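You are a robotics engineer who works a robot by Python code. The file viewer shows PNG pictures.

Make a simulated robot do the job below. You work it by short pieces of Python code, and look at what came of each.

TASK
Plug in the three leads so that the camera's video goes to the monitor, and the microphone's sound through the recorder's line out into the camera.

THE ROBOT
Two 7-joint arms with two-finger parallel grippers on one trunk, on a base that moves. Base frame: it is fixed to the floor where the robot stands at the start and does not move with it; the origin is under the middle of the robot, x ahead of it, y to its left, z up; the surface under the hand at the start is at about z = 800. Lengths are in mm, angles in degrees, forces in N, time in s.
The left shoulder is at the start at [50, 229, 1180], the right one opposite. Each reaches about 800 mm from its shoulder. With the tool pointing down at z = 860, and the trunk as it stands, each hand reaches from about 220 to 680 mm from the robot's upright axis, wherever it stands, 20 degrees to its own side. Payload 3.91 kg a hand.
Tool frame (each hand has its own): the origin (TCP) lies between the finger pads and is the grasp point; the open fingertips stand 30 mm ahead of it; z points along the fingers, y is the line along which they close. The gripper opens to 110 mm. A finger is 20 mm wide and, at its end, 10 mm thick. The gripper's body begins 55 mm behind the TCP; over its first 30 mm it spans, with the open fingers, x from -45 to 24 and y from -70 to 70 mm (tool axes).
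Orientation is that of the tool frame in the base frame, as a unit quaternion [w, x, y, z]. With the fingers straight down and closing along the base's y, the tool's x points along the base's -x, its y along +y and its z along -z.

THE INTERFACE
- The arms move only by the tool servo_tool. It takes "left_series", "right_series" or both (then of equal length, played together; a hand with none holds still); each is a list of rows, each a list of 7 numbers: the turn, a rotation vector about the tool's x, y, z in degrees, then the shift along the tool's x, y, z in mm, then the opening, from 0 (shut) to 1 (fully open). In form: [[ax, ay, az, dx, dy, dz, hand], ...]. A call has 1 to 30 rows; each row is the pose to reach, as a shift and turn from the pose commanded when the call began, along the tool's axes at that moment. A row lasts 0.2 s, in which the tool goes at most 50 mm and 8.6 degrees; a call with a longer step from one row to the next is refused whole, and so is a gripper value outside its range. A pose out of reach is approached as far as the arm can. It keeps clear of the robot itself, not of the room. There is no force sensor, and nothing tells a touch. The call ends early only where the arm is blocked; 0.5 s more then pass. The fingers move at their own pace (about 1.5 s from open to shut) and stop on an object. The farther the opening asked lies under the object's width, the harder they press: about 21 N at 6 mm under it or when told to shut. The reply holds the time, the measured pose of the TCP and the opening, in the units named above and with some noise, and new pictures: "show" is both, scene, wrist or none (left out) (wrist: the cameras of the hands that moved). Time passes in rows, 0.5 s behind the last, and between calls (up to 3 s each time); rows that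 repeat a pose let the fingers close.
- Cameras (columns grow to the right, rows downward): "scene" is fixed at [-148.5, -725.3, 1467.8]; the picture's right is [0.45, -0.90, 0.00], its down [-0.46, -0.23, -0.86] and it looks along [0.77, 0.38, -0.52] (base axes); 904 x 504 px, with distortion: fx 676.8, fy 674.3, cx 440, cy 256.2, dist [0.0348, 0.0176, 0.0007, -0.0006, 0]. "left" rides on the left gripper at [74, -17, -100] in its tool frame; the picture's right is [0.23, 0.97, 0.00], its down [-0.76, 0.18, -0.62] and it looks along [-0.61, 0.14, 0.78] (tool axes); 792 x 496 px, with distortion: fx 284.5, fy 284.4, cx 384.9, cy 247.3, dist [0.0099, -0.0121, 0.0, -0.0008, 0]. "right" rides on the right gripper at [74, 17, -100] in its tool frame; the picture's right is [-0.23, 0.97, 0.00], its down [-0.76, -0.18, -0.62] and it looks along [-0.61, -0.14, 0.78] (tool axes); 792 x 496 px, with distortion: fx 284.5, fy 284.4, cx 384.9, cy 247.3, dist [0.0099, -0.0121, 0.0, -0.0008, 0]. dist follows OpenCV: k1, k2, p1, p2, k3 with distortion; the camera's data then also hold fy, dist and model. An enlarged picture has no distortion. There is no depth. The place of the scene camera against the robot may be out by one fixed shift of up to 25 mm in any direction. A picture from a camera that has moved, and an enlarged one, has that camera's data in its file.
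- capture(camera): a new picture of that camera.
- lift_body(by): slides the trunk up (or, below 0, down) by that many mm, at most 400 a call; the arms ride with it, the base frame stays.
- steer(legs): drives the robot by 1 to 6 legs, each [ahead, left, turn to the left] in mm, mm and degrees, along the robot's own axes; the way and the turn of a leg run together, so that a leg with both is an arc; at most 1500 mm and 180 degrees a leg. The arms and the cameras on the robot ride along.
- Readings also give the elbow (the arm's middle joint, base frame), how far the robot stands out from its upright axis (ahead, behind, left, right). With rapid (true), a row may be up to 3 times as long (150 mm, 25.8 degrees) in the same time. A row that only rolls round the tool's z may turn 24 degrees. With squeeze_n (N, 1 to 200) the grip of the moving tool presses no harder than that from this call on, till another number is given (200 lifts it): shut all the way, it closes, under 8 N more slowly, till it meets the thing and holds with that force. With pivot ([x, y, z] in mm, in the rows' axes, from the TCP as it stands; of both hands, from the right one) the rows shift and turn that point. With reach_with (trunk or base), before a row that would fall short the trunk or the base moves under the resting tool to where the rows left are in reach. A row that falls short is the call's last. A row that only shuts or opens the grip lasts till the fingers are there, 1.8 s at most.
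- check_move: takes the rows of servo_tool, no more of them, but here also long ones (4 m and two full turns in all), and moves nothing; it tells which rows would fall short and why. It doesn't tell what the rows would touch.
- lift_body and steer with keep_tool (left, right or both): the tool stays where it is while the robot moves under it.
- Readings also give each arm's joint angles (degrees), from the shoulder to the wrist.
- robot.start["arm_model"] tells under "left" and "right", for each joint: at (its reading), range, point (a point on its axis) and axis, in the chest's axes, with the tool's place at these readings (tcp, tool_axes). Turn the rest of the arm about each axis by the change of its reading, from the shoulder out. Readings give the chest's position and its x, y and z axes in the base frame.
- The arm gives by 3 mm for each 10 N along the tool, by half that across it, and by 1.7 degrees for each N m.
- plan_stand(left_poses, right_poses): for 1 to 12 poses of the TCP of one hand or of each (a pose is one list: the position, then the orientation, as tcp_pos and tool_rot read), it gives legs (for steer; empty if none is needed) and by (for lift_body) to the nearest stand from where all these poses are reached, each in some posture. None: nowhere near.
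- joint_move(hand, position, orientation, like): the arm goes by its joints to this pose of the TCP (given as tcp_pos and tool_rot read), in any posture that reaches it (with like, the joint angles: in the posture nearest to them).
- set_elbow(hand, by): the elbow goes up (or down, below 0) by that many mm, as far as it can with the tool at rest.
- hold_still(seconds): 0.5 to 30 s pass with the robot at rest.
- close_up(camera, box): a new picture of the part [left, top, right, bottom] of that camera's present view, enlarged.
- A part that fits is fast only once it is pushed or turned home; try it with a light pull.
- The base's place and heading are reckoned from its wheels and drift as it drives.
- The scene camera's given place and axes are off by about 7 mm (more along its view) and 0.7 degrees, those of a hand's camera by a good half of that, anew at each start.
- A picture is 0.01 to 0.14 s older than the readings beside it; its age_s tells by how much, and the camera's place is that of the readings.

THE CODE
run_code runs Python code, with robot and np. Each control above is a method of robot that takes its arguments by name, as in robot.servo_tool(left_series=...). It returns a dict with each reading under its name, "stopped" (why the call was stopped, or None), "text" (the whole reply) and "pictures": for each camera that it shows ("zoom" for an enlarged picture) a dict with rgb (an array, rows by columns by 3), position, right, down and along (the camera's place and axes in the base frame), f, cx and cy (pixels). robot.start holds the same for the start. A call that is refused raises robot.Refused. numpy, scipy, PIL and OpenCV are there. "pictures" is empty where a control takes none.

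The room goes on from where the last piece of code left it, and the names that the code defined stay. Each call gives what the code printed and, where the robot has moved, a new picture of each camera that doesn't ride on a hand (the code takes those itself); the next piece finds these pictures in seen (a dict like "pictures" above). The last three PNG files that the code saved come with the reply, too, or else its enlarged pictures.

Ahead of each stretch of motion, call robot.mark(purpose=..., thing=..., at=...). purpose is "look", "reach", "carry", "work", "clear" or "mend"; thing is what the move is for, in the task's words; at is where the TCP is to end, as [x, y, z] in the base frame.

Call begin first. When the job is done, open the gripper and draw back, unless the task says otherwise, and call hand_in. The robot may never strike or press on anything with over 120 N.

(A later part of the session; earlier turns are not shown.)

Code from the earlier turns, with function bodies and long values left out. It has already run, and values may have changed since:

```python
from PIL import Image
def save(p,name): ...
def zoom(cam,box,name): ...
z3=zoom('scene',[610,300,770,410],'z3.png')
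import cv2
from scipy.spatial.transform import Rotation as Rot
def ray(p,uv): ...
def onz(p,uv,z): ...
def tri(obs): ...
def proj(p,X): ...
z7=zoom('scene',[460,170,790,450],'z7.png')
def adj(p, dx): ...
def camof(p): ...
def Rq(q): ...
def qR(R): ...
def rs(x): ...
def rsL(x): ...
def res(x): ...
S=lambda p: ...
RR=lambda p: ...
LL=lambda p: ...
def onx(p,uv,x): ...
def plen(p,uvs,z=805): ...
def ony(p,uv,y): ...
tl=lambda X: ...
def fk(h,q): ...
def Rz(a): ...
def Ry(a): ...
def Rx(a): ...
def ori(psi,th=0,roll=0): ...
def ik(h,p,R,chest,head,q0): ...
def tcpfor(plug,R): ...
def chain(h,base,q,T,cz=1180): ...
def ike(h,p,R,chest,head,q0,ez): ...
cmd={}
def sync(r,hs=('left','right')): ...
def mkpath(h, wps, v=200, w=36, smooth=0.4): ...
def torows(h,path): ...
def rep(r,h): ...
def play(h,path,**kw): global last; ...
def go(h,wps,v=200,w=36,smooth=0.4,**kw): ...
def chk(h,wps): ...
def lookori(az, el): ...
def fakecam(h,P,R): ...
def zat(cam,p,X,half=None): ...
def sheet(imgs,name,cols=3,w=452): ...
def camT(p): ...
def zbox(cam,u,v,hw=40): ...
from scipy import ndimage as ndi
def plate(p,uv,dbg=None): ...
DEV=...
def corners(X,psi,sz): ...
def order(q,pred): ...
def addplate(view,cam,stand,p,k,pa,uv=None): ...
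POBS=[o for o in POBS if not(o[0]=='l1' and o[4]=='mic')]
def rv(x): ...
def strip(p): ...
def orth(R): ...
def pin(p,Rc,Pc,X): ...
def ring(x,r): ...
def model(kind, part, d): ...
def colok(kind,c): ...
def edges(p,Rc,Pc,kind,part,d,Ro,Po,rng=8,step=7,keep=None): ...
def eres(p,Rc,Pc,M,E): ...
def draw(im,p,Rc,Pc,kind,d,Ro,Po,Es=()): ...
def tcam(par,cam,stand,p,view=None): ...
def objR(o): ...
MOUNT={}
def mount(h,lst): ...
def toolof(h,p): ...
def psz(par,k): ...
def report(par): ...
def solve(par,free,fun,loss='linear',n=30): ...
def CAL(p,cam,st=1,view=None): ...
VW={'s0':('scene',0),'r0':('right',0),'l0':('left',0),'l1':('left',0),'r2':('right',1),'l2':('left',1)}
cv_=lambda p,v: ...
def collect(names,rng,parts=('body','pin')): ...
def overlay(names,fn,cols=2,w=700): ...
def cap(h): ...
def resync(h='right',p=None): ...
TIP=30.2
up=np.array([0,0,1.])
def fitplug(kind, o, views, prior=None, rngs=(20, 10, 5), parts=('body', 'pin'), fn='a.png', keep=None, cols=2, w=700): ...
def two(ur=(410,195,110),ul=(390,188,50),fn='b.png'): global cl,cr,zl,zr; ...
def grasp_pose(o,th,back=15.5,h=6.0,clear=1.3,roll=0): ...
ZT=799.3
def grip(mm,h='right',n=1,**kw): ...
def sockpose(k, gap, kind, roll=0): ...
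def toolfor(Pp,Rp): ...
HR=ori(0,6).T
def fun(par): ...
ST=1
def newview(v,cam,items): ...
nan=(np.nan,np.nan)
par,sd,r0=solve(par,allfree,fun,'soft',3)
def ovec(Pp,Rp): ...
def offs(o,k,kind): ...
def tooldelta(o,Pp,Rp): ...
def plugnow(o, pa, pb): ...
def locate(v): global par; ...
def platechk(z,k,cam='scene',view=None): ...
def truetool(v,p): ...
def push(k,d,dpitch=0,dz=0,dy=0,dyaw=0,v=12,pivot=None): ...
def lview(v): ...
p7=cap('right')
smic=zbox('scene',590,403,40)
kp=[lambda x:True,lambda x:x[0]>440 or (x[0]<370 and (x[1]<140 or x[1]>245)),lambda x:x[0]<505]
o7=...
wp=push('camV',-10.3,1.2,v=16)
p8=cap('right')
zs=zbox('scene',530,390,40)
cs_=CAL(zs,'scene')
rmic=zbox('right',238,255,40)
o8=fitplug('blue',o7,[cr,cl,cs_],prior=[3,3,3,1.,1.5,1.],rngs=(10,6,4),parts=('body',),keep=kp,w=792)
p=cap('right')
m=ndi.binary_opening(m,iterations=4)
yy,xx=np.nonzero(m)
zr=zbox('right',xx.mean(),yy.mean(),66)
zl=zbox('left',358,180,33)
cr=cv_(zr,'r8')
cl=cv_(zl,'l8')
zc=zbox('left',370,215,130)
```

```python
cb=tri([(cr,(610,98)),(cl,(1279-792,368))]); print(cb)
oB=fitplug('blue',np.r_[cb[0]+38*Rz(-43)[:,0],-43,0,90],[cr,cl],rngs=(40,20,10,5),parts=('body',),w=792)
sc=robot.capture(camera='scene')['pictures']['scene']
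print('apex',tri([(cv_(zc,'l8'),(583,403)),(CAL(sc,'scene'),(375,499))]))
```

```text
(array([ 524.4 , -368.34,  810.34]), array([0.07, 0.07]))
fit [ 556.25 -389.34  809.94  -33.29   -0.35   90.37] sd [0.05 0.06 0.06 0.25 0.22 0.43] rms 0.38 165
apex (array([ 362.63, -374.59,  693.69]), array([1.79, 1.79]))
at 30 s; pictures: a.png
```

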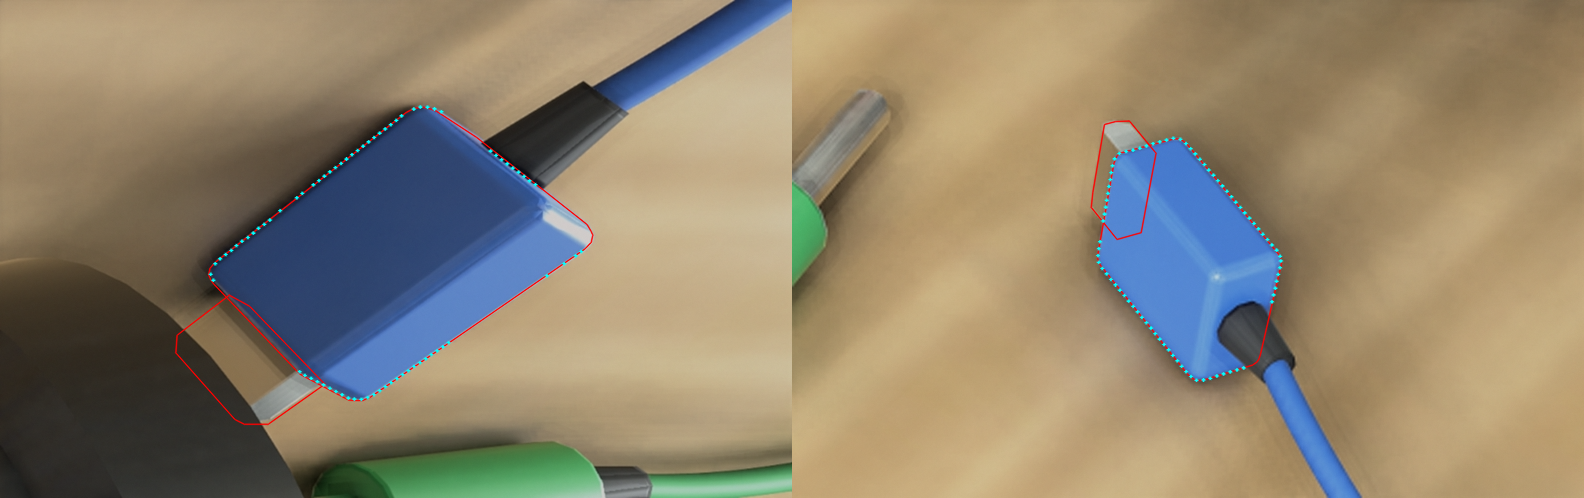

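```python
zm=zbox('left',215,85,130); save(zm,'a.png')
z11=zbox('left',330,70,100); save(z11,'b.png')
```

```text
at 30 s; pictures: a.png, b.png
```

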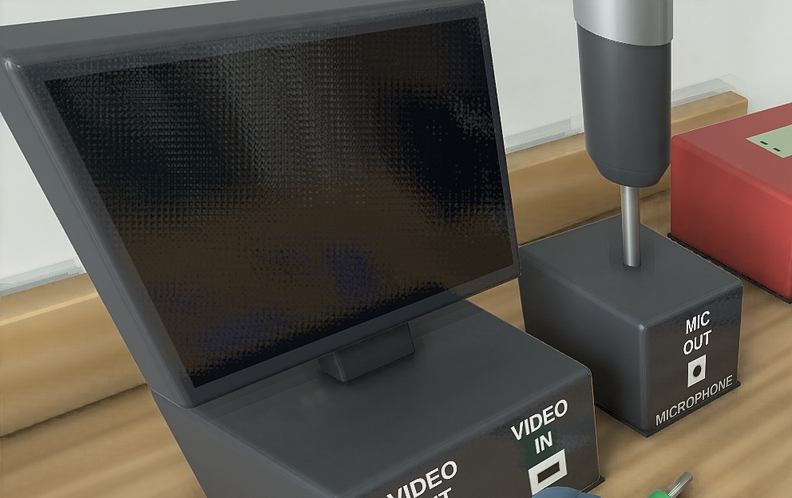

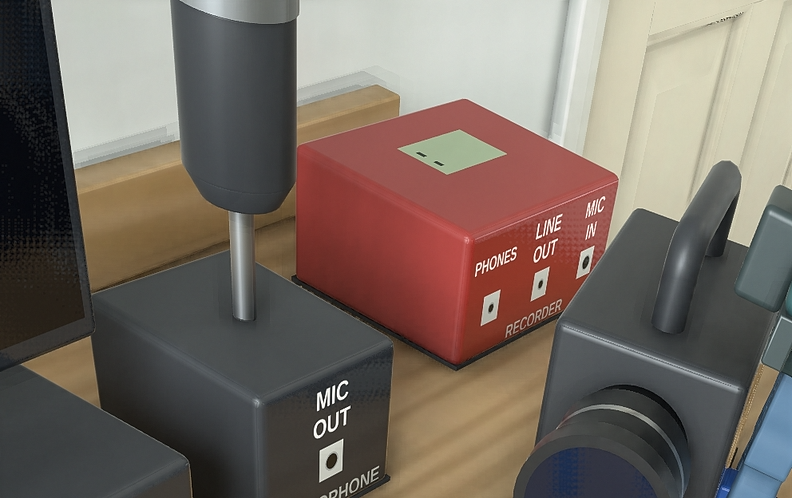

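```python
a7=cv_(z7,'s0'); am=cv_(zm,'l8'); a11=cv_(z11,'l8')
for n,o_,k in[('screen RB',[(a7,(207,155)),(am,(519,277))],'monIn'),('screen LB',[(a7,(53,102)),(am,(190,405))],'monIn'),('stem',[(a7,(288,203)),(a11,(245,316))],'mic'),('cam BR',[(a7,(478,302)),(a11,(637,211))],'recLine'),('cam BL',[(a7,(286,262)),(a11,(556,324))],'mic'),('post',[(a7,(313,297)),(a11,(668,325))],'mic'),('rec FR top',[(cv_(z3,'s0'),(666,280)),(a11,(618,181))],'recMic')]:
    X,e=tri(o_); print(n,X,e,'rel',Rz(par['h'+DEV[k]][0]).T@(X-par[k]))
print('head radius',np.linalg.norm(np.cross(np.array([722,-466,950])-ray(a11,(297,80))[0],ray(a11,(297,80))[1])),np.linalg.norm(np.cross(np.array([722,-466,950])-ray(a11,(177,80))[0],ray(a11,(177,80))[1])))
o=oB; ax=Rz(o[3])[:,0]; la=Rz(o[3])[:,1]; c=o[:3]-14*ax
Rs=ori(o[3],0); Ps=c+la*(-9.5+14); Ps[2]=ZT+15.7+TIP
P,R=truetool('r8',p8); print(P-cmd['right'][0],np.degrees(Rot.from_matrix(R@cmd['right'][1].T).as_rotvec()))
```

```text
screen RB [ 733.1  -380.66  890.08] [0.92 0.92] rel [ 57.86 -51.07  62.61]
screen LB [ 752.   -209.83  895.06] [0.58 0.58] rel [ 52.74 120.72  67.6 ]
stem [ 720.3  -465.31  871.24] [0.41 0.41] rel [49.74  0.06 43.81]
cam BR [ 607.89 -651.99  902.28] [0.44 0.44] rel [-71.22  38.24  75.05]
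cam BL [ 592.04 -506.04  902.13] [0.39 0.39] rel [-68.29 -64.57  74.7 ]
post [ 551.98 -540.59  905.8 ] [0.61 0.61] rel [-100.96 -106.18   78.37]
rec FR top [ 659.46 -777.94  868.34] [0.69 0.69] rel [  1.44 -24.84  41.1 ]
head radius 26.16997025521429 21.412162823564795
[ 1.79  0.69 -1.08] [ 0.19  0.01 -0.41]
at 30 s; pictures: none, as the robot has not moved
```

```python
cmd['right'][0]=cmd['right'][0]+[0,0.5,-1.1]
P,R,_=cmd['right']
robot.mark(purpose='clear',thing='blue video lead in the camera VIDEO OUT',at=(P+[-3,0,25]).tolist())
play('right',[(P+[1.5,0,0],R,28),(P+[1.5,0,0],R,30),(P+[1.5,0,2],R,30),(P+[0,0,12],R,30),(P+[-3,0,25],R,30)])
zl=zbox('left',412,135,33); zs=zbox('scene',532,392,40); sheet([zl['rgb'],zs['rgb']],'a.png',2,792)
robot.mark(purpose='reach',thing='blue video lead, second plug',at=Ps.tolist())
go('right',[((476,-500,912),ori(0,5),28),((478,-438,915),ori(-15,3),28),((522,-382,900),ori(-30,0),28),(Ps+25*up,Rs,28),(Ps,Rs,28,50)],v=150)
p=cap('right'); print(toolof('right',p)[0]-cmd['right'][0])
two((396,200,110),(358,180,40),fn=None)
sheet([zr['rgb'],zl['rgb']],'b.png',2,792)
```

```text
right t 31.1 pos [ 482.4 -544.8  894.2] err [-2.58  0.2   0.27] roterr [ 0.28 -0.37 -0.39] grip 30.1 q [89.0, 61.4, -109.8, 127.2, -108.1, 69.7, -118.2] chest [123.2, -317.2, 1179.9] stopped None
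right t 33.7 pos [ 545.1 -378.5  846.8] err [-1.92 -0.6   1.6 ] roterr [ 0.11 -0.03 -0.17] grip 27.7 q [78.6, 23.6, -102.3, 96.9, -102.8, 74.7, -70.5] chest [123.2, -317.2, 1180.0] stopped None
[-0.32 -1.54  0.12]
at 34 s; pictures: scene, a.png, b.png
```

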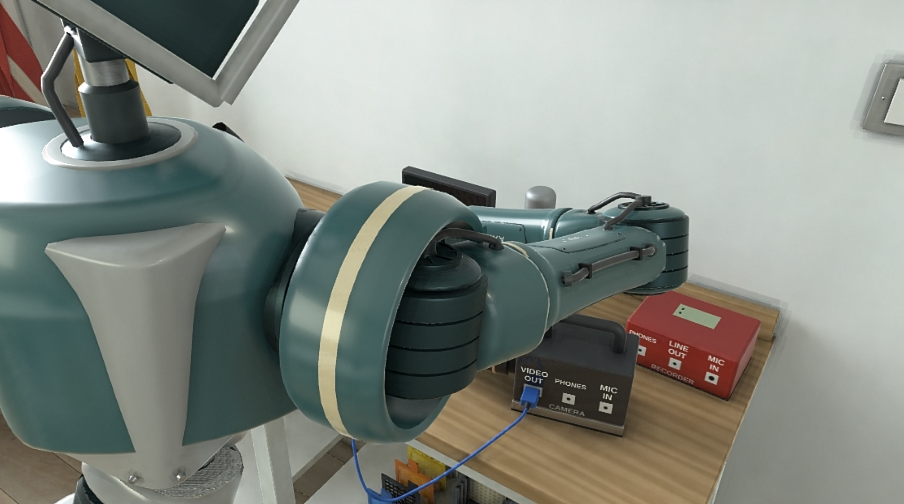

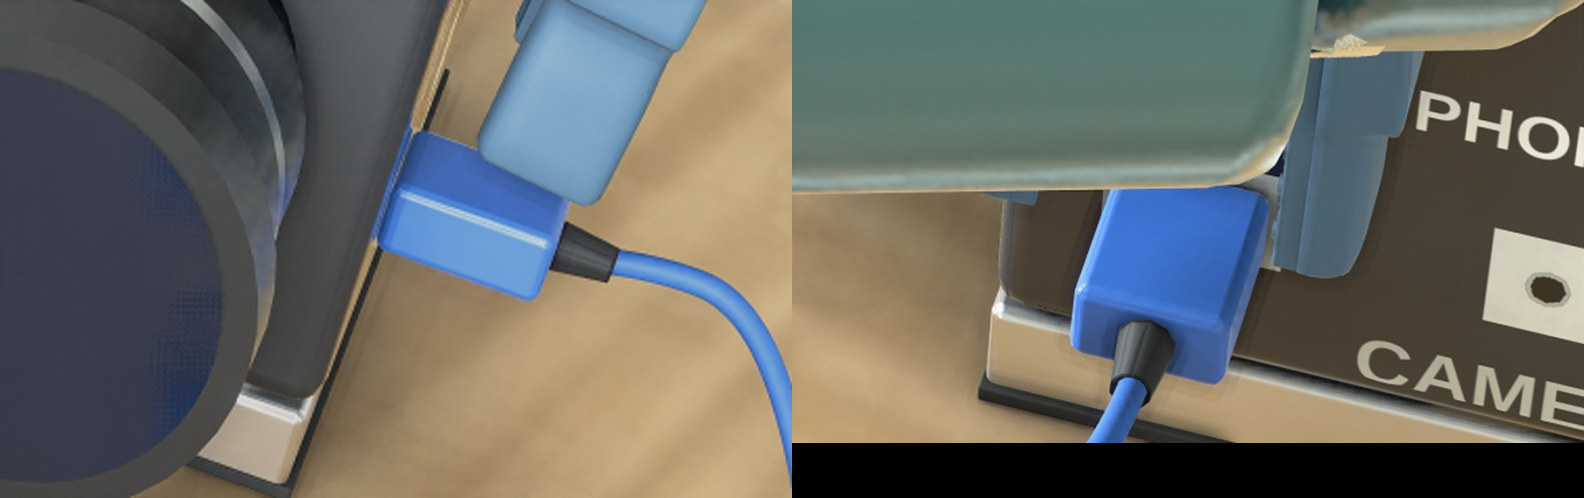

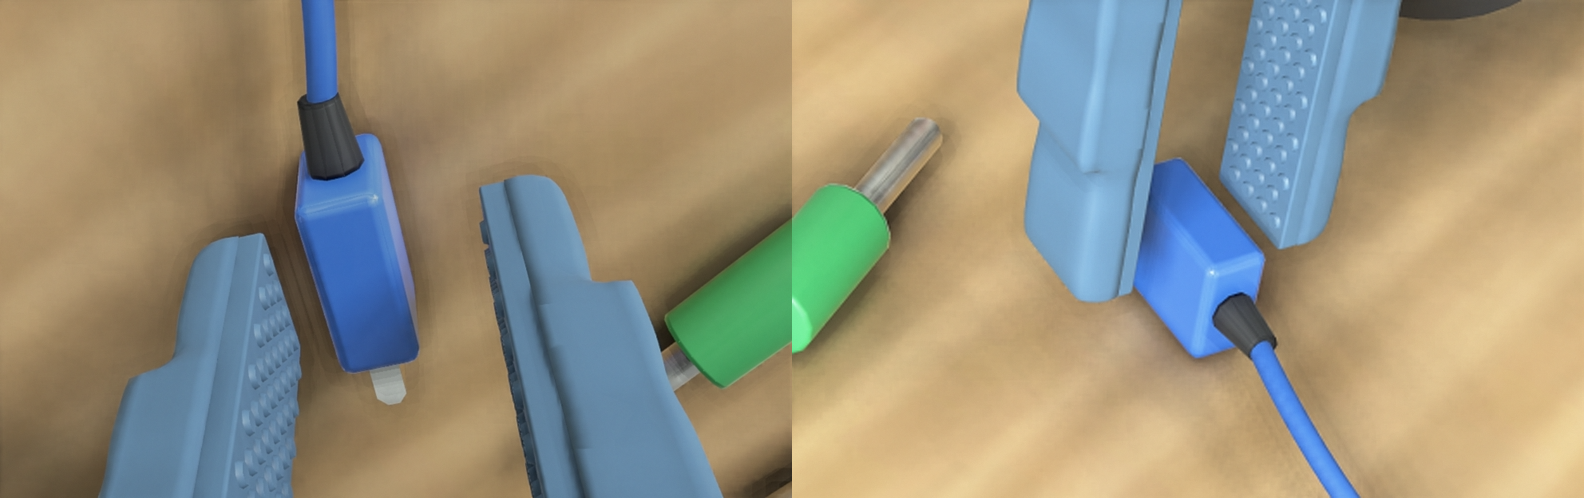

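```python
def locview(v,cam,pic,kind,o,rngs=(14,7,4),keep=None,extra=()):
    global par
    if v not in VW: VW[v]=(cam,ST); par['v'+v]=np.zeros(6)
    for rg in rngs:
        Rc,Pc=tcam(par,cam,ST,pic,v); E=edges(pic,Rc,Pc,kind,'body',par[kind],objR(o),o[:3],rg,keep=keep); M=model(kind,'body',par[kind])@objR(o).T+o[:3]
        def f(q):
            r=[q['v'+v]/[.8,.8,.8,.1,.1,.1],eres(pic,*tcam(q,cam,ST,pic,v),M,E)/4]
            for view,c_,st,pp,k,qq in POBS:
                if view==v: r.append(np.nan_to_num((pin(pp,*tcam(q,cam,st,pp,v),corners(q[k],q['h'+DEV[k]][0],psz(q,k)))-qq).ravel()))
            return np.concatenate(r)
        par,s_,r0=solve(par,['v'+v],f,'soft',4)
    print(v,par['v'+v],s_['v'+v],np.sqrt((r0[6:]**2).mean()))
def fixcmd(v,p):
    P,R=truetool(v,p); print('true-cmd',P-cmd['right'][0],np.degrees(Rot.from_matrix(R@cmd['right'][1].T).as_rotvec())); cmd['right'][0]=P; cmd['right'][1]=R
locview('r9','right',zr,'blue',oB); fixcmd('r9',p)
P,R,_=cmd['right']; tipP=P+R@[0,-13.85,TIP]; print('pad lateral',(tipP-c)@la,'height',tipP[2]-ZT)
def at(l,h): return c*[1,1,0]+la*(l+13.85)+up*(ZT+h+TIP)
robot.mark(purpose='work',thing='blue video lead, second plug (tip it flat)',at=at(23,21.6).tolist())
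go('right',[(at(-6,15.7),Rs,None),(at(-1,19),Rs,None),(at(5.5,21),Rs,None),(at(15,21.9),Rs,None),(at(23,21.6),Rs,None)],v=34,smooth=0.2)
p=cap('right'); two((396,200,110),(345,182,40),fn=None)
o=fitplug('blue',np.r_[oB[:3]+la*17+up*1,oB[3],0,40],[cr,cl],rngs=(30,15,10,5),parts=('body',),w=792)
```

```text
r9 [ 0.4   0.19  0.2   0.   -0.02  0.01] [0.37 0.37 0.6  0.1  0.1  0.1 ] 0.1539806689469825
true-cmd [ 0.11 -1.33  0.34] [ 0.13  0.04 -0.19]
pad lateral -10.358145744488569 height 16.017400034116122
right t 35.5 pos [ 563.9 -348.6  853. ] err [-0.88  2.25  1.9 ] roterr [ 0.11 -0.03 -0.17] grip 27.7 q [78.9, 17.7, -100.9, 89.8, -100.9, 75.8, -72.1] chest [123.3, -317.2, 1180.0] stopped None
fit [ 561.6  -373.75  812.79  -31.81    1.94   36.59] sd [0.11 0.17 0.31 0.51 0.82 0.5 ] rms 0.65 95
at 36 s; pictures: scene, a.png
```

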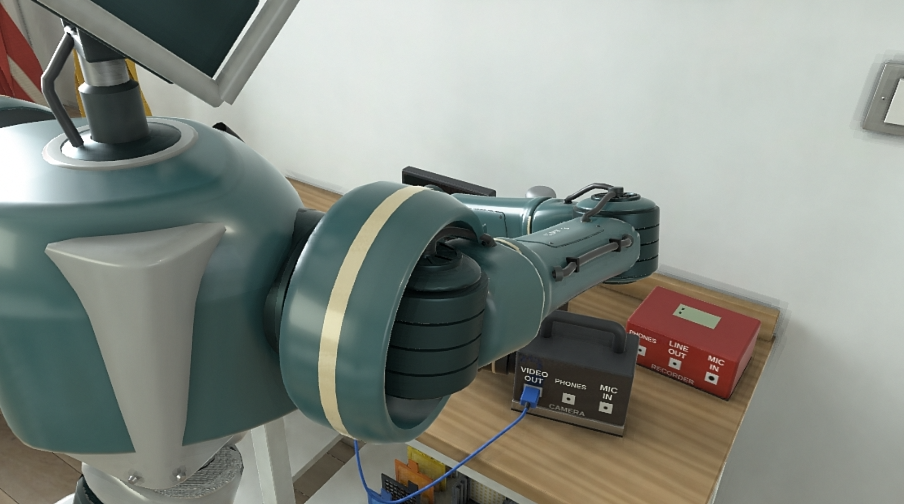

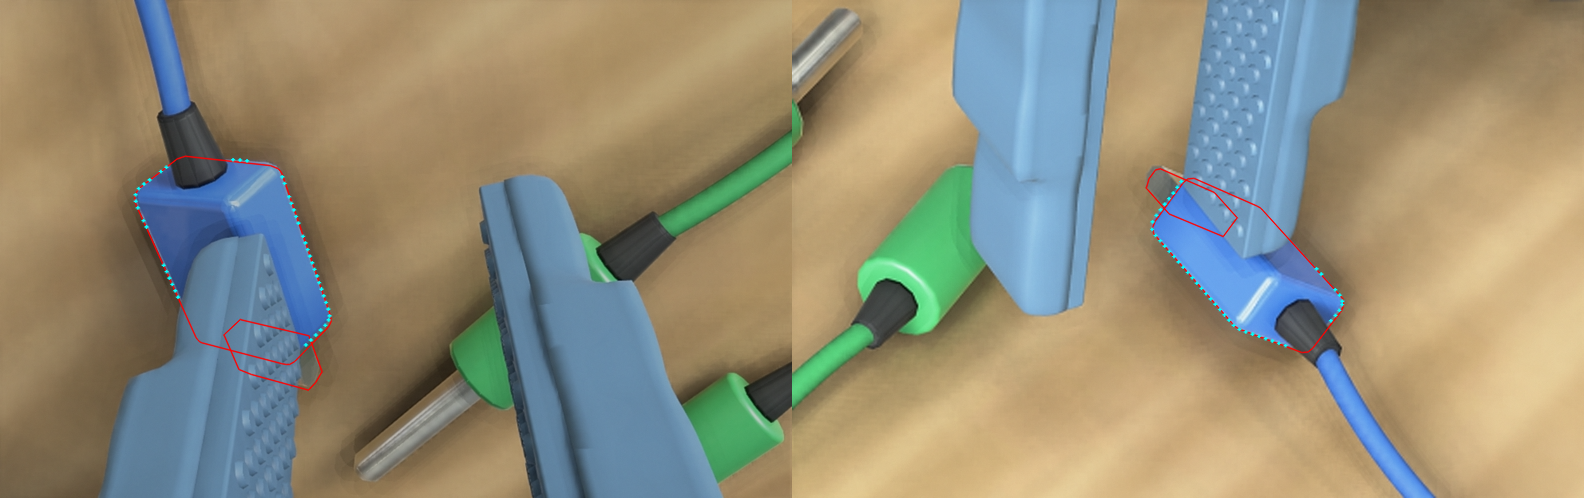

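```python
robot.mark(purpose='work',thing='blue video lead, second plug (tip it flat)',at=at(29,16.5).tolist())
path=[(at(l,h),Rs,28) for l,h in[(25,20),(27.5,16.5),(29,13),(29,11.2),(29,11.2),(29,13.5),(29,16.5)]]
play('right',path)
p=cap('right'); two((380,200,110),(345,182,40),fn=None)
lview('l10'); cl=cv_(zl,'l10')
o=fitplug('blue',np.r_[o[:2]+la[:2]*5,805.5,o[3],0,0],[cr,cl],rngs=(30,15,10,5),parts=('body',),w=792)
```

```text
right t 37.2 pos [ 566.5 -345.7  847.6] err [-1.57  0.14  1.6 ] roterr [ 0.11 -0.03 -0.17] grip 27.7 q [78.2, 16.5, -101.0, 88.0, -101.1, 75.3, -72.7] chest [123.2, -317.2, 1180.0] stopped None
miss l10 mic
miss l10 recLine
view l10 [ 0.15  0.35 -0.36  0.09  0.02  0.07]
fit [ 563.6  -376.05  805.14  -31.75    1.09    6.55] sd [0.11 0.16 0.32 0.45 0.89 0.89] rms 1.32 110
at 37 s; pictures: scene, a.png
```

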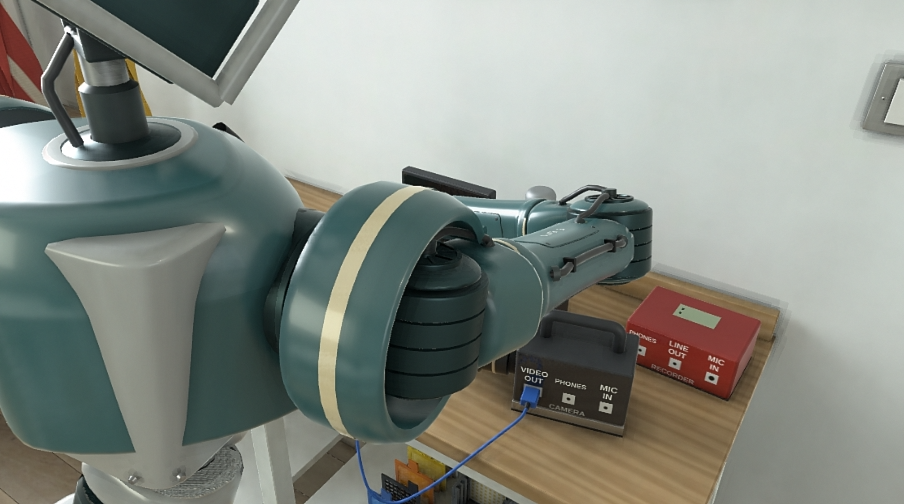

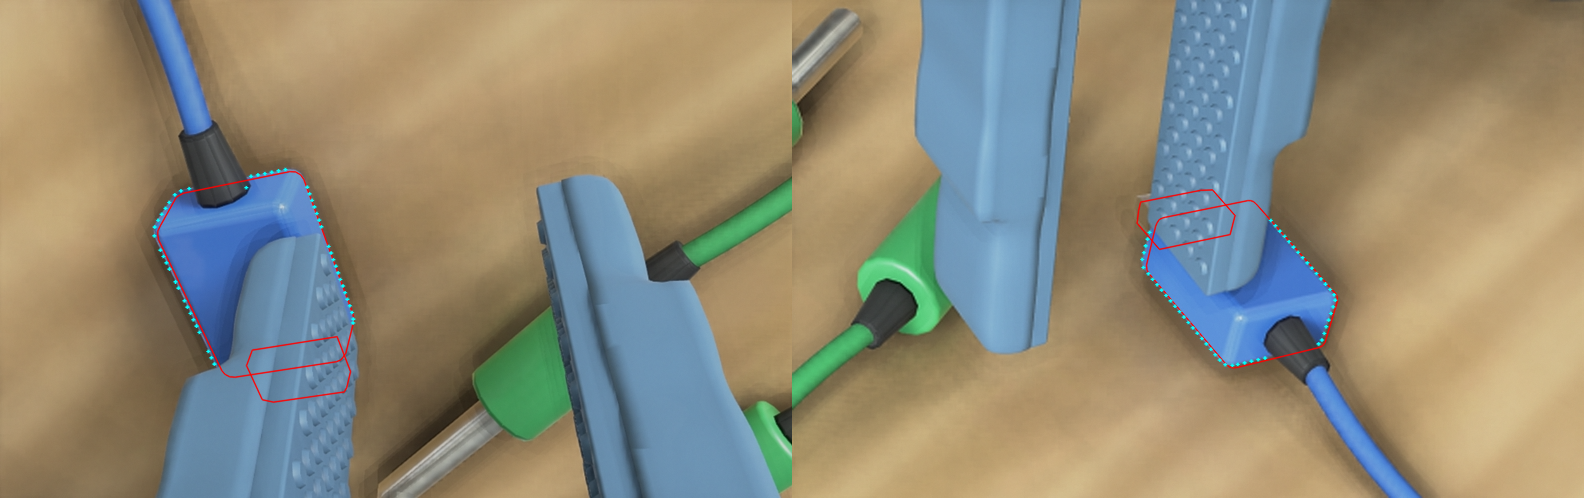

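```python
def CALc(pic):
    P,R,_=cmd['right']; Rn=R@MOUNT['right'][0]; Pn=P+R@MOUNT['right'][1]; m=par['right']; q=dict(pic); q['position']=Pn+Rn@m[:3]; q['right'],q['down'],q['along']=(Rn@rv(m[3:])).T; return q
cr=CALc(zr); print(cr['position']-CAL(zr,'right')['position'])
o=fitplug('blue',o,[cr,cl],rngs=(10,6,4),parts=('body',),w=792,keep=[lambda x:not(x[0]>222 and x[1]>232),lambda x:not(x[1]<225 and x[0]<478)])
```

```text
[ 0.98 -0.3   0.62]
fit [ 564.71 -377.67  804.11  -31.44   -0.15    6.22] sd [0.11 0.25 0.4  0.56 0.93 0.94] rms 0.87 96
at 37 s; pictures: a.png
```

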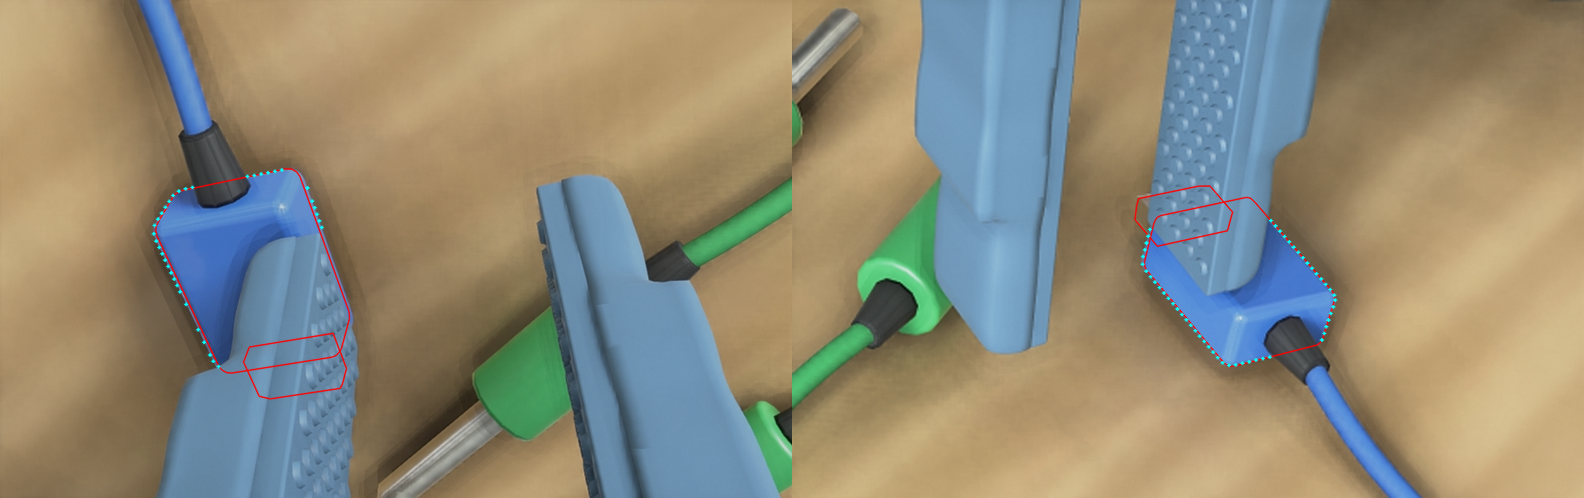

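```python
o=fitplug('blue',np.r_[563,-375.5,806.2,o[3],0,4],[cr],prior=[5,5,0.3,10,1,10],rngs=(10,6,4),parts=('body',),fn=None,keep=[lambda x:not(x[0]>222 and x[1]>232)])
Pg,Rg=grasp_pose(o,6,back=16); print(Pg)
robot.mark(purpose='reach',thing='blue video lead, second plug',at=Pg.tolist())
P=cmd['right'][0].copy()
go('right',[(P+2*up-3*la,None,33),(Pg+17*up,Rg,33),(Pg+6*up,Rg,33,45),(Pg,Rg,33,30)],v=70,smooth=0.3)
p=cap('right'); two((396,200,110),(345,182,40),fn=None); cr=CALc(zr)
o=fitplug('blue',o,[cr],prior=[5,5,0.5,10,1,10],rngs=(12,8,4),fn='a.png',cols=1,w=792); save(zl,'b.png')
P,R,_=cmd['right']; print('plug in tool',R.T@(o[:3]-P))
```

```text
fit [ 563.95 -376.7   806.52  -32.57    0.59    7.27] sd [0.15 0.25 0.3  0.65 0.89 2.33] rms 0.52 40
[ 548.13 -366.59  831.68]
right t 39.0 pos [ 548.2 -368.   833.5] err [ 0.07 -1.41  1.82] roterr [ 0.09 -0.   -0.12] grip 32.8 q [79.0, 19.2, -106.2, 96.1, -108.6, 74.1, -65.4] chest [122.2, -317.8, 1182.9] stopped None
fit [ 563.7  -375.58  806.37  -31.81    0.28    8.27] sd [0.24 0.21 0.32 0.39 0.55 0.89] rms 0.34 88
plug in tool [-15.21   0.81  27.05]
at 39 s; pictures: scene, a.png, b.png
```

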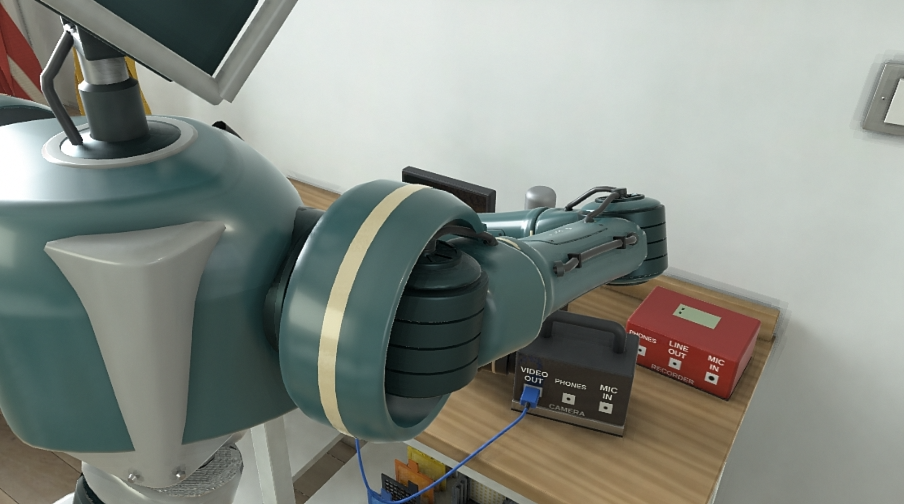

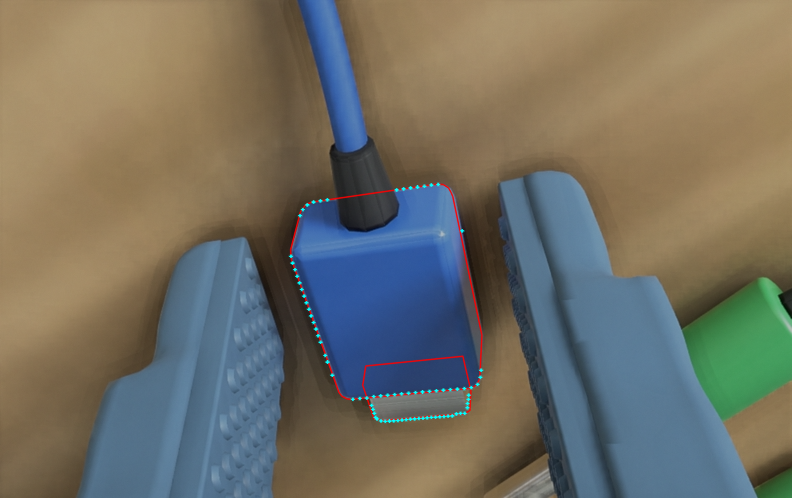

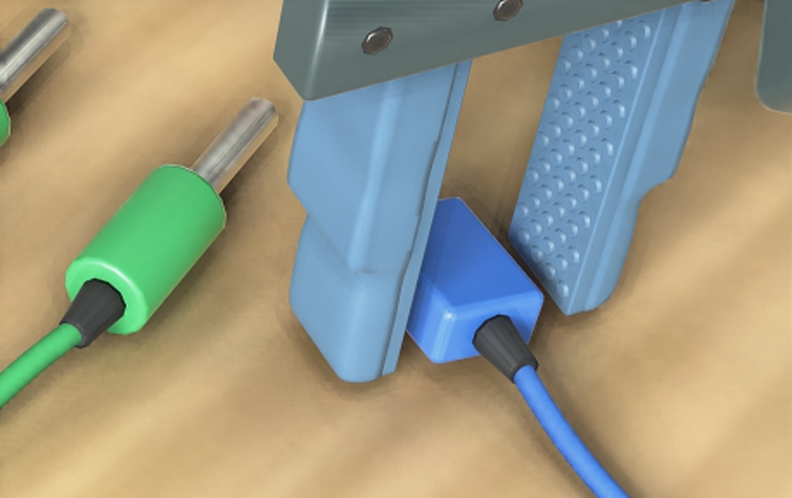

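```python
pl=cap('left'); save(pl,'a.png')
zh=zbox('left',345,110,120); ch=cv_(zh,'l8'); im=np.asarray(zh['rgb']).copy()
P,R,_=cmd['right']
def boxdraw(im,c,P,R,xs,ys,zs,col=(255,0,0)):
    V=np.array([[x,y,z] for x in xs for y in ys for z in zs])@R.T+P; uv=pin(c,*camT(c),V)
    for i in range(8):
        for b in(1,2,4):
            if not i&b: cv2.line(im,tuple(uv[i].astype(int).tolist()),tuple(uv[i|b].astype(int).tolist()),col,1,cv2.LINE_AA)
boxdraw(im,ch,P,R,(-45,24),(-55,55),(-85,-55)); Image.fromarray(im).save('b.png')
```

```text
at 39 s; pictures: a.png, b.png
```

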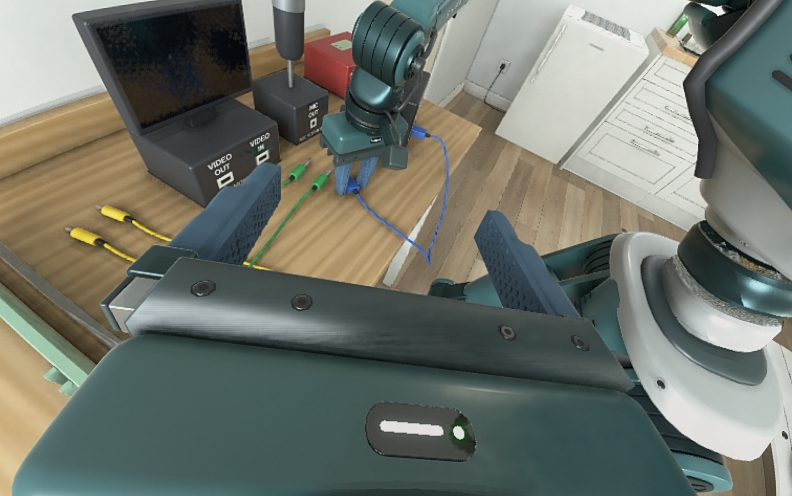

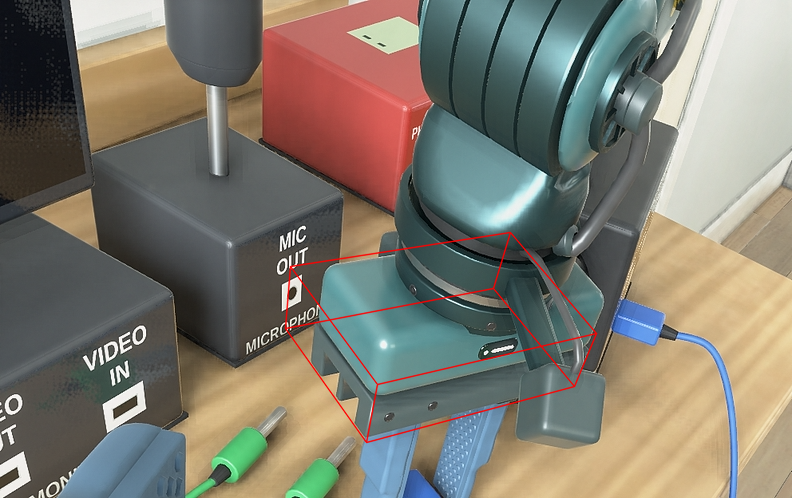

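```python
robot.mark(purpose='reach',thing='blue video lead, second plug',at=cmd['right'][0].tolist())
grip(0)
zr=zbox('right',398,212,66); cr=CALc(zr); P,R,_=cmd['right']
o=fitplug('blue',ovec(P+R@[-15.2,0,27.3],R@HR),[cr],prior=[2,1,1,1.,1.5,1.5],rngs=(16,8,4),fn='c.png',cols=1,w=792)
HP=R.T@(o[:3]-P); HRm=R.T@objR(o); print(HP,np.degrees(Rot.from_matrix(HRm@HR.T).as_rotvec()))
Pw,Rw=toolfor(*sockpose('monIn',5,'blue')); print(Pw)
robot.mark(purpose='carry',thing='blue video lead to the monitor VIDEO IN',at=Pw.tolist())
go('right',[(P+[4,0,30],None,None,90),(Pw-35*Rz(-7.9)[:,0]+12*up,ori(-12,6),None),(Pw-12*Rz(-7.9)[:,0]+1*up,Rw,None,80),(Pw,Rw,None,35)],v=130,w=36,smooth=0.3)
p=cap('right'); save(p,'a.png'); print(toolof('right',p)[0]-cmd['right'][0])
zr=zbox('right',398,222,66); zl=zbox('left',268,158,33); sheet([zr['rgb'],zl['rgb']],'b.png',2,792)
```

```text
right t 39.5 pos [ 548.2 -368.1  833.4] err [ 0.07 -1.51  1.72] roterr [ 0.09 -0.   -0.12] grip 21.0 q [79.0, 19.2, -106.2, 96.1, -108.6, 74.1, -65.4] chest [122.2, -317.8, 1182.9] stopped None
fit [ 562.9  -376.73  806.61  -33.99    0.56    5.2 ] sd [0.2  0.14 0.26 0.18 0.34 0.46] rms 0.93 116
[-15.18  -0.59  26.81] [-5.03  0.49  1.98]
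[ 651.51 -316.99  852.54]
right t 41.9 pos [ 651.1 -316.3  854.2] err [-0.41  0.69  1.66] roterr [ 0.21  0.24 -0.13] grip 21.0 q [80.2, 5.4, -102.0, 65.5, -99.5, 72.3, -108.5] chest [122.3, -317.8, 1182.9] stopped None
[-0.49  0.32  1.16]
at 42 s; pictures: scene, c.png, a.png, b.png
```

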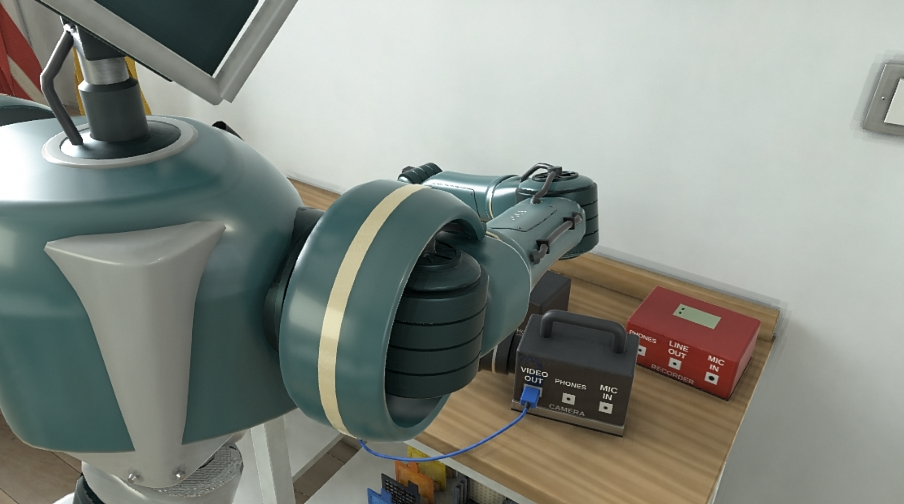

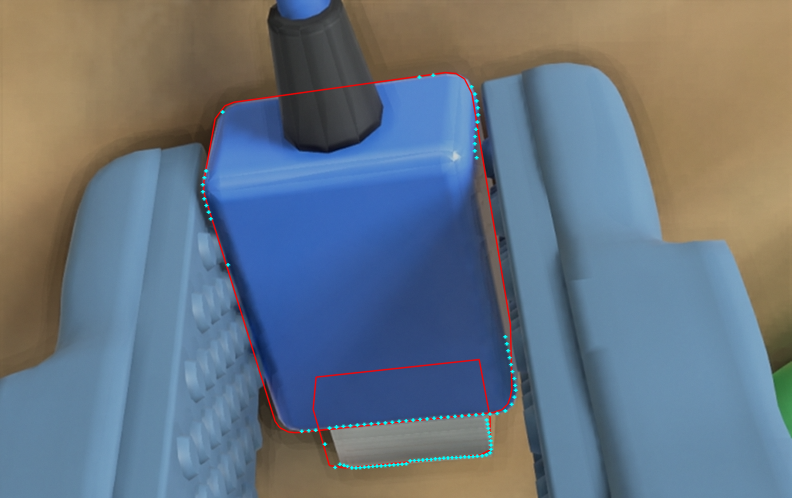

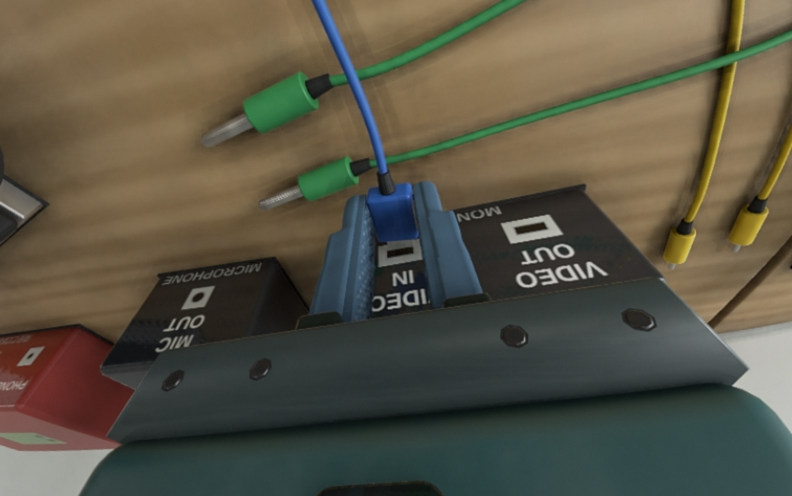

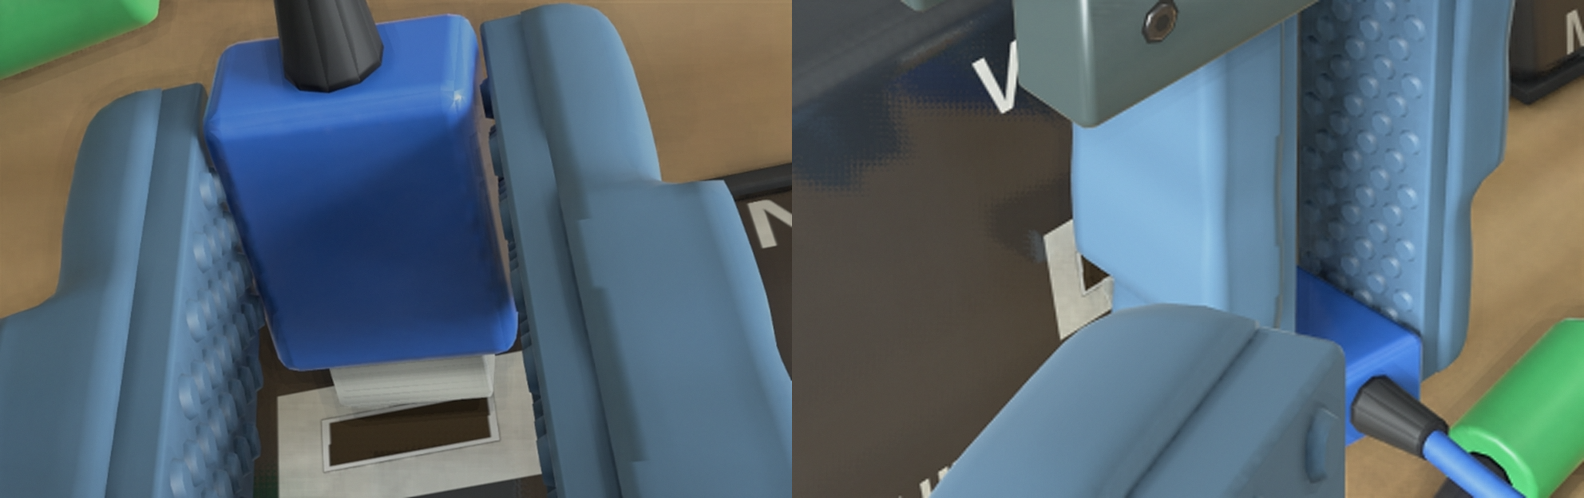

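```python
p11=p
ro=zbox('right',531,230,45); rm=zbox('right',199,297,33); lmon=zbox('left',226,180,33)
print([proj(CAL(zr,'right'),X) for X in corners(par['monIn'],par['hmon'][0],psz(par,'monIn'))],[proj(cv_(zl,'l10'),X) for X in corners(par['monIn'],par['hmon'][0],psz(par,'monIn'))])
newview('r11','right',[(ro,'monOut'),(rm,'mic'),(zr,'monIn',[nan,nan,(277.5,396.5),nan])])
newview('l11','left',[(lmon,'monOut'),(zl,'monIn',[(1043-792,233),nan,nan,(1061-792,340)])])
src=open if False else None
import inspect
fun_old=fun
def fun(par):
    r=fun_old(par); i=21
    for k in par:
        if k[:2]=='st': i+=3
        if k[0]=='v': r[i:i+6]*=0.7; i+=6
        if k[0] in 'GY' and len(par[k])==6: i+=1
    return r
POBS=[x for x in POBS if not(x[0]=='l10')]
allfree=[k for k in par if k!='yellow' and k not in('vr9','vl10')]
par,sd,r0=solve(par,allfree,fun,'soft',3); print((r0**2).sum(),len(r0))
for k in['right','left','monIn','hmon','mic','hmic','recLine','recMic','camMic','vr11','vl11','G1','G2']: print(k,par[k],sd[k])
for view,cam,st,pp,k,q in POBS[-5:]:
    print(view,k,(pin(pp,*tcam(par,cam,st,pp,view),corners(par[k],par['h'+DEV[k]][0],psz(par,k)))-q).ravel().round(1))
cr=cv_(zr,'r11'); cl=cv_(zl,'l11'); fixcmd('r11',p11); P,R,_=cmd['right']
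o=fitplug('blue',ovec(P+R@HP,R@HRm@Rx(2)),[cr,cl],prior=[2,2,2,2,3,4],rngs=(12,8,5,4),w=792,keep=[lambda x:True,lambda x:x[0]>560 and x[1]<445])
offs(o,'monIn','blue'); print(R.T@(o[:3]-P))
```

```text
[array([567.71, 467.21]), array([295.41, 515.34]), array([293.1 , 392.73]), array([546.18, 345.27])] [array([250.21, 235.84]), array([396.62, 148.87]), array([409.05, 252.43]), array([267.31, 340.46])]
415.8640061347878 3442
right [-4.11 -1.82  6.28 -0.12  0.04  0.05] [0.21 0.31 0.54 0.07 0.07 0.06]
left [-1.13  2.56 -6.39  0.49 -0.04  0.13] [0.26 0.34 0.68 0.05 0.06 0.07]
monIn [ 682.65 -322.43  827.66] [0.34 0.35 0.46]
hmon [-8.02] [0.08]
mic [ 671.21 -456.05  827.68] [0.35 0.34 0.48]
hmic [-11.07] [0.15]
recLine [ 671.2  -701.93  827.57] [0.52 0.53 0.58]
recMic [ 662.2  -753.08  827.56] [0.57 0.59 0.59]
camMic [ 518.02 -637.62  843.63] [0.38 0.41 0.48]
vr11 [ 0.37  0.55 -0.46  0.11 -0.01  0.08] [0.4  0.39 0.36 0.06 0.09 0.06]
vl11 [ 0.48 -0.33 -0.61  0.09 -0.02  0.05] [0.61 0.54 0.61 0.07 0.08 0.07]
G1 [ 596.41 -359.21  807.35  -89.99   -0.8    -0.  ] [0.27 0.31 0.43 0.19 0.26 0.1 ]
G2 [ 636.57 -358.69  807.25  -89.87   -0.69   -0.  ] [0.31 0.32 0.45 0.23 0.27 0.1 ]
r11 monOut [-0.2  0.1  0.6  0.2  0.4 -0.2 -0.4 -0.3]
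r11 mic [-0.1 -0.2 -0.3  0.1  0.2  0.1  0.4 -0.1]
r11 monIn [ nan  nan  nan  nan -1.1  0.4  nan  nan]
l11 monOut [ 0.3 -0.3 -0.2 -0.3  0.2 -0.2  0.5 -0.3]
l11 monIn [-0.1  1.9  nan  nan  nan  nan -0.9 -0.3]
true-cmd [-0.08  1.15  0.67] [ 0.18  0.24 -0.15]
fit [ 669.68 -318.26  827.58   -7.93    0.18    8.24] sd [0.14 0.07 0.16 0.18 0.27 0.41] rms 0.56 130
tip-socket (ahead,left,up) [-4.52  2.33 -0.1 ] yaw 0.09 pitch(down+) 0.18 roll 8.24
[-15.76   0.13  27.33]
at 42 s; pictures: a.png
```

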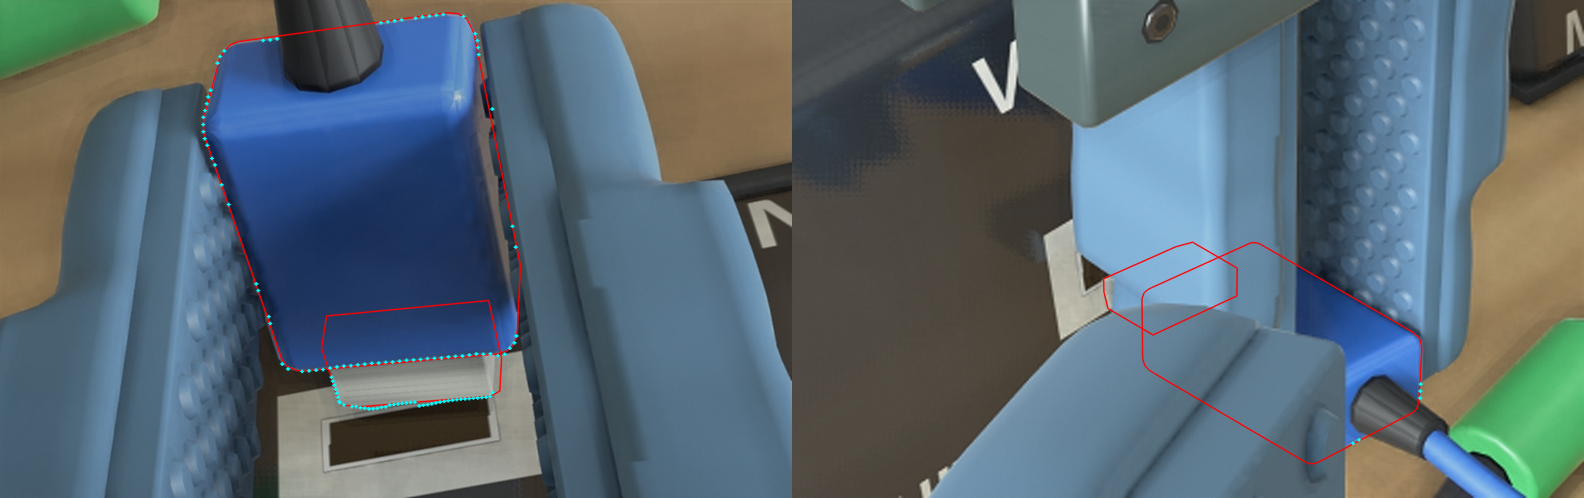

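```python
ZT=par['B1'][2]-10.4; print(ZT)
o[:3]-=0.25*Rz(-8)[:,1]
Pw,Rw=tooldelta(o,*sockpose('monIn',1.8,'blue'))
robot.mark(purpose='carry',thing='blue video lead to the monitor VIDEO IN',at=Pw.tolist())
go('right',[(Pw,Rw,None)],v=15,w=16,smooth=0.2)
p12=cap('right'); save(p12,'b.png')
zr=zbox('right',398,222,66); zl=zbox('left',272,160,33)
u=proj(CAL(p12,'right'),par['monOut']); ro=zbox('right',*u,45); u=proj(CAL(p12,'right'),par['mic']); rm=zbox('right',*u,33); lmon=zbox('left',226,180,33)
newview('r12','right',[(ro,'monOut'),(rm,'mic')]); newview('l12','left',[(lmon,'monOut')]); locate('r12'); locate('l12')
cr=cv_(zr,'r12'); cl=cv_(zl,'l12')
o=fitplug('blue',ovec(*sockpose('monIn',1.8,'blue')),[cr,cl],prior=[1,1,1,1,1,2],rngs=(8,5,4),w=792,keep=[lambda x:x[0]<500 or x[1]>300,lambda x:x[0]>520 and x[1]<400])
offs(o,'monIn','blue')
def drawsock(im,c,k,sz):
    uv=pin(c,*camT(c),corners(par[k],par['h'+DEV[k]][0],sz)); cv2.polylines(im,[(uv*16).astype('int32')],True,(0,255,0),1,cv2.LINE_AA,4)
im=np.asarray(zr['rgb']).copy(); drawsock(im,cr,'monIn',psz(par,'monIn')); Image.fromarray(cv2.resize(im[300:498,220:580],None,fx=3,fy=3,interpolation=cv2.INTER_CUBIC)).save('c.png')
```

```text
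800.0315535282656
right t 43.2 pos [ 651.  -315.3  854.3] err [-3.27 -0.7   1.37] roterr [-0.12 -0.16  0.02] grip 21.0 q [80.8, -0.9, -104.5, 58.2, -99.3, 78.6, -109.9] chest [122.2, -317.8, 1182.9] stopped None
view r12 [-0.05 -0.47  0.19 -0.04  0.04 -0.04]
view l12 [ 0.18  0.2  -0.25  0.05  0.01  0.06]
fit [ 671.79 -320.92  827.66   -8.32    0.2    -0.56] sd [0.14 0.09 0.15 0.18 0.27 0.39] rms 0.56 138
tip-socket (ahead,left,up) [-2.06 -0.06 -0.03] yaw -0.3 pitch(down+) 0.2 roll -0.56
at 43 s; pictures: scene, b.png, a.png, c.png
```

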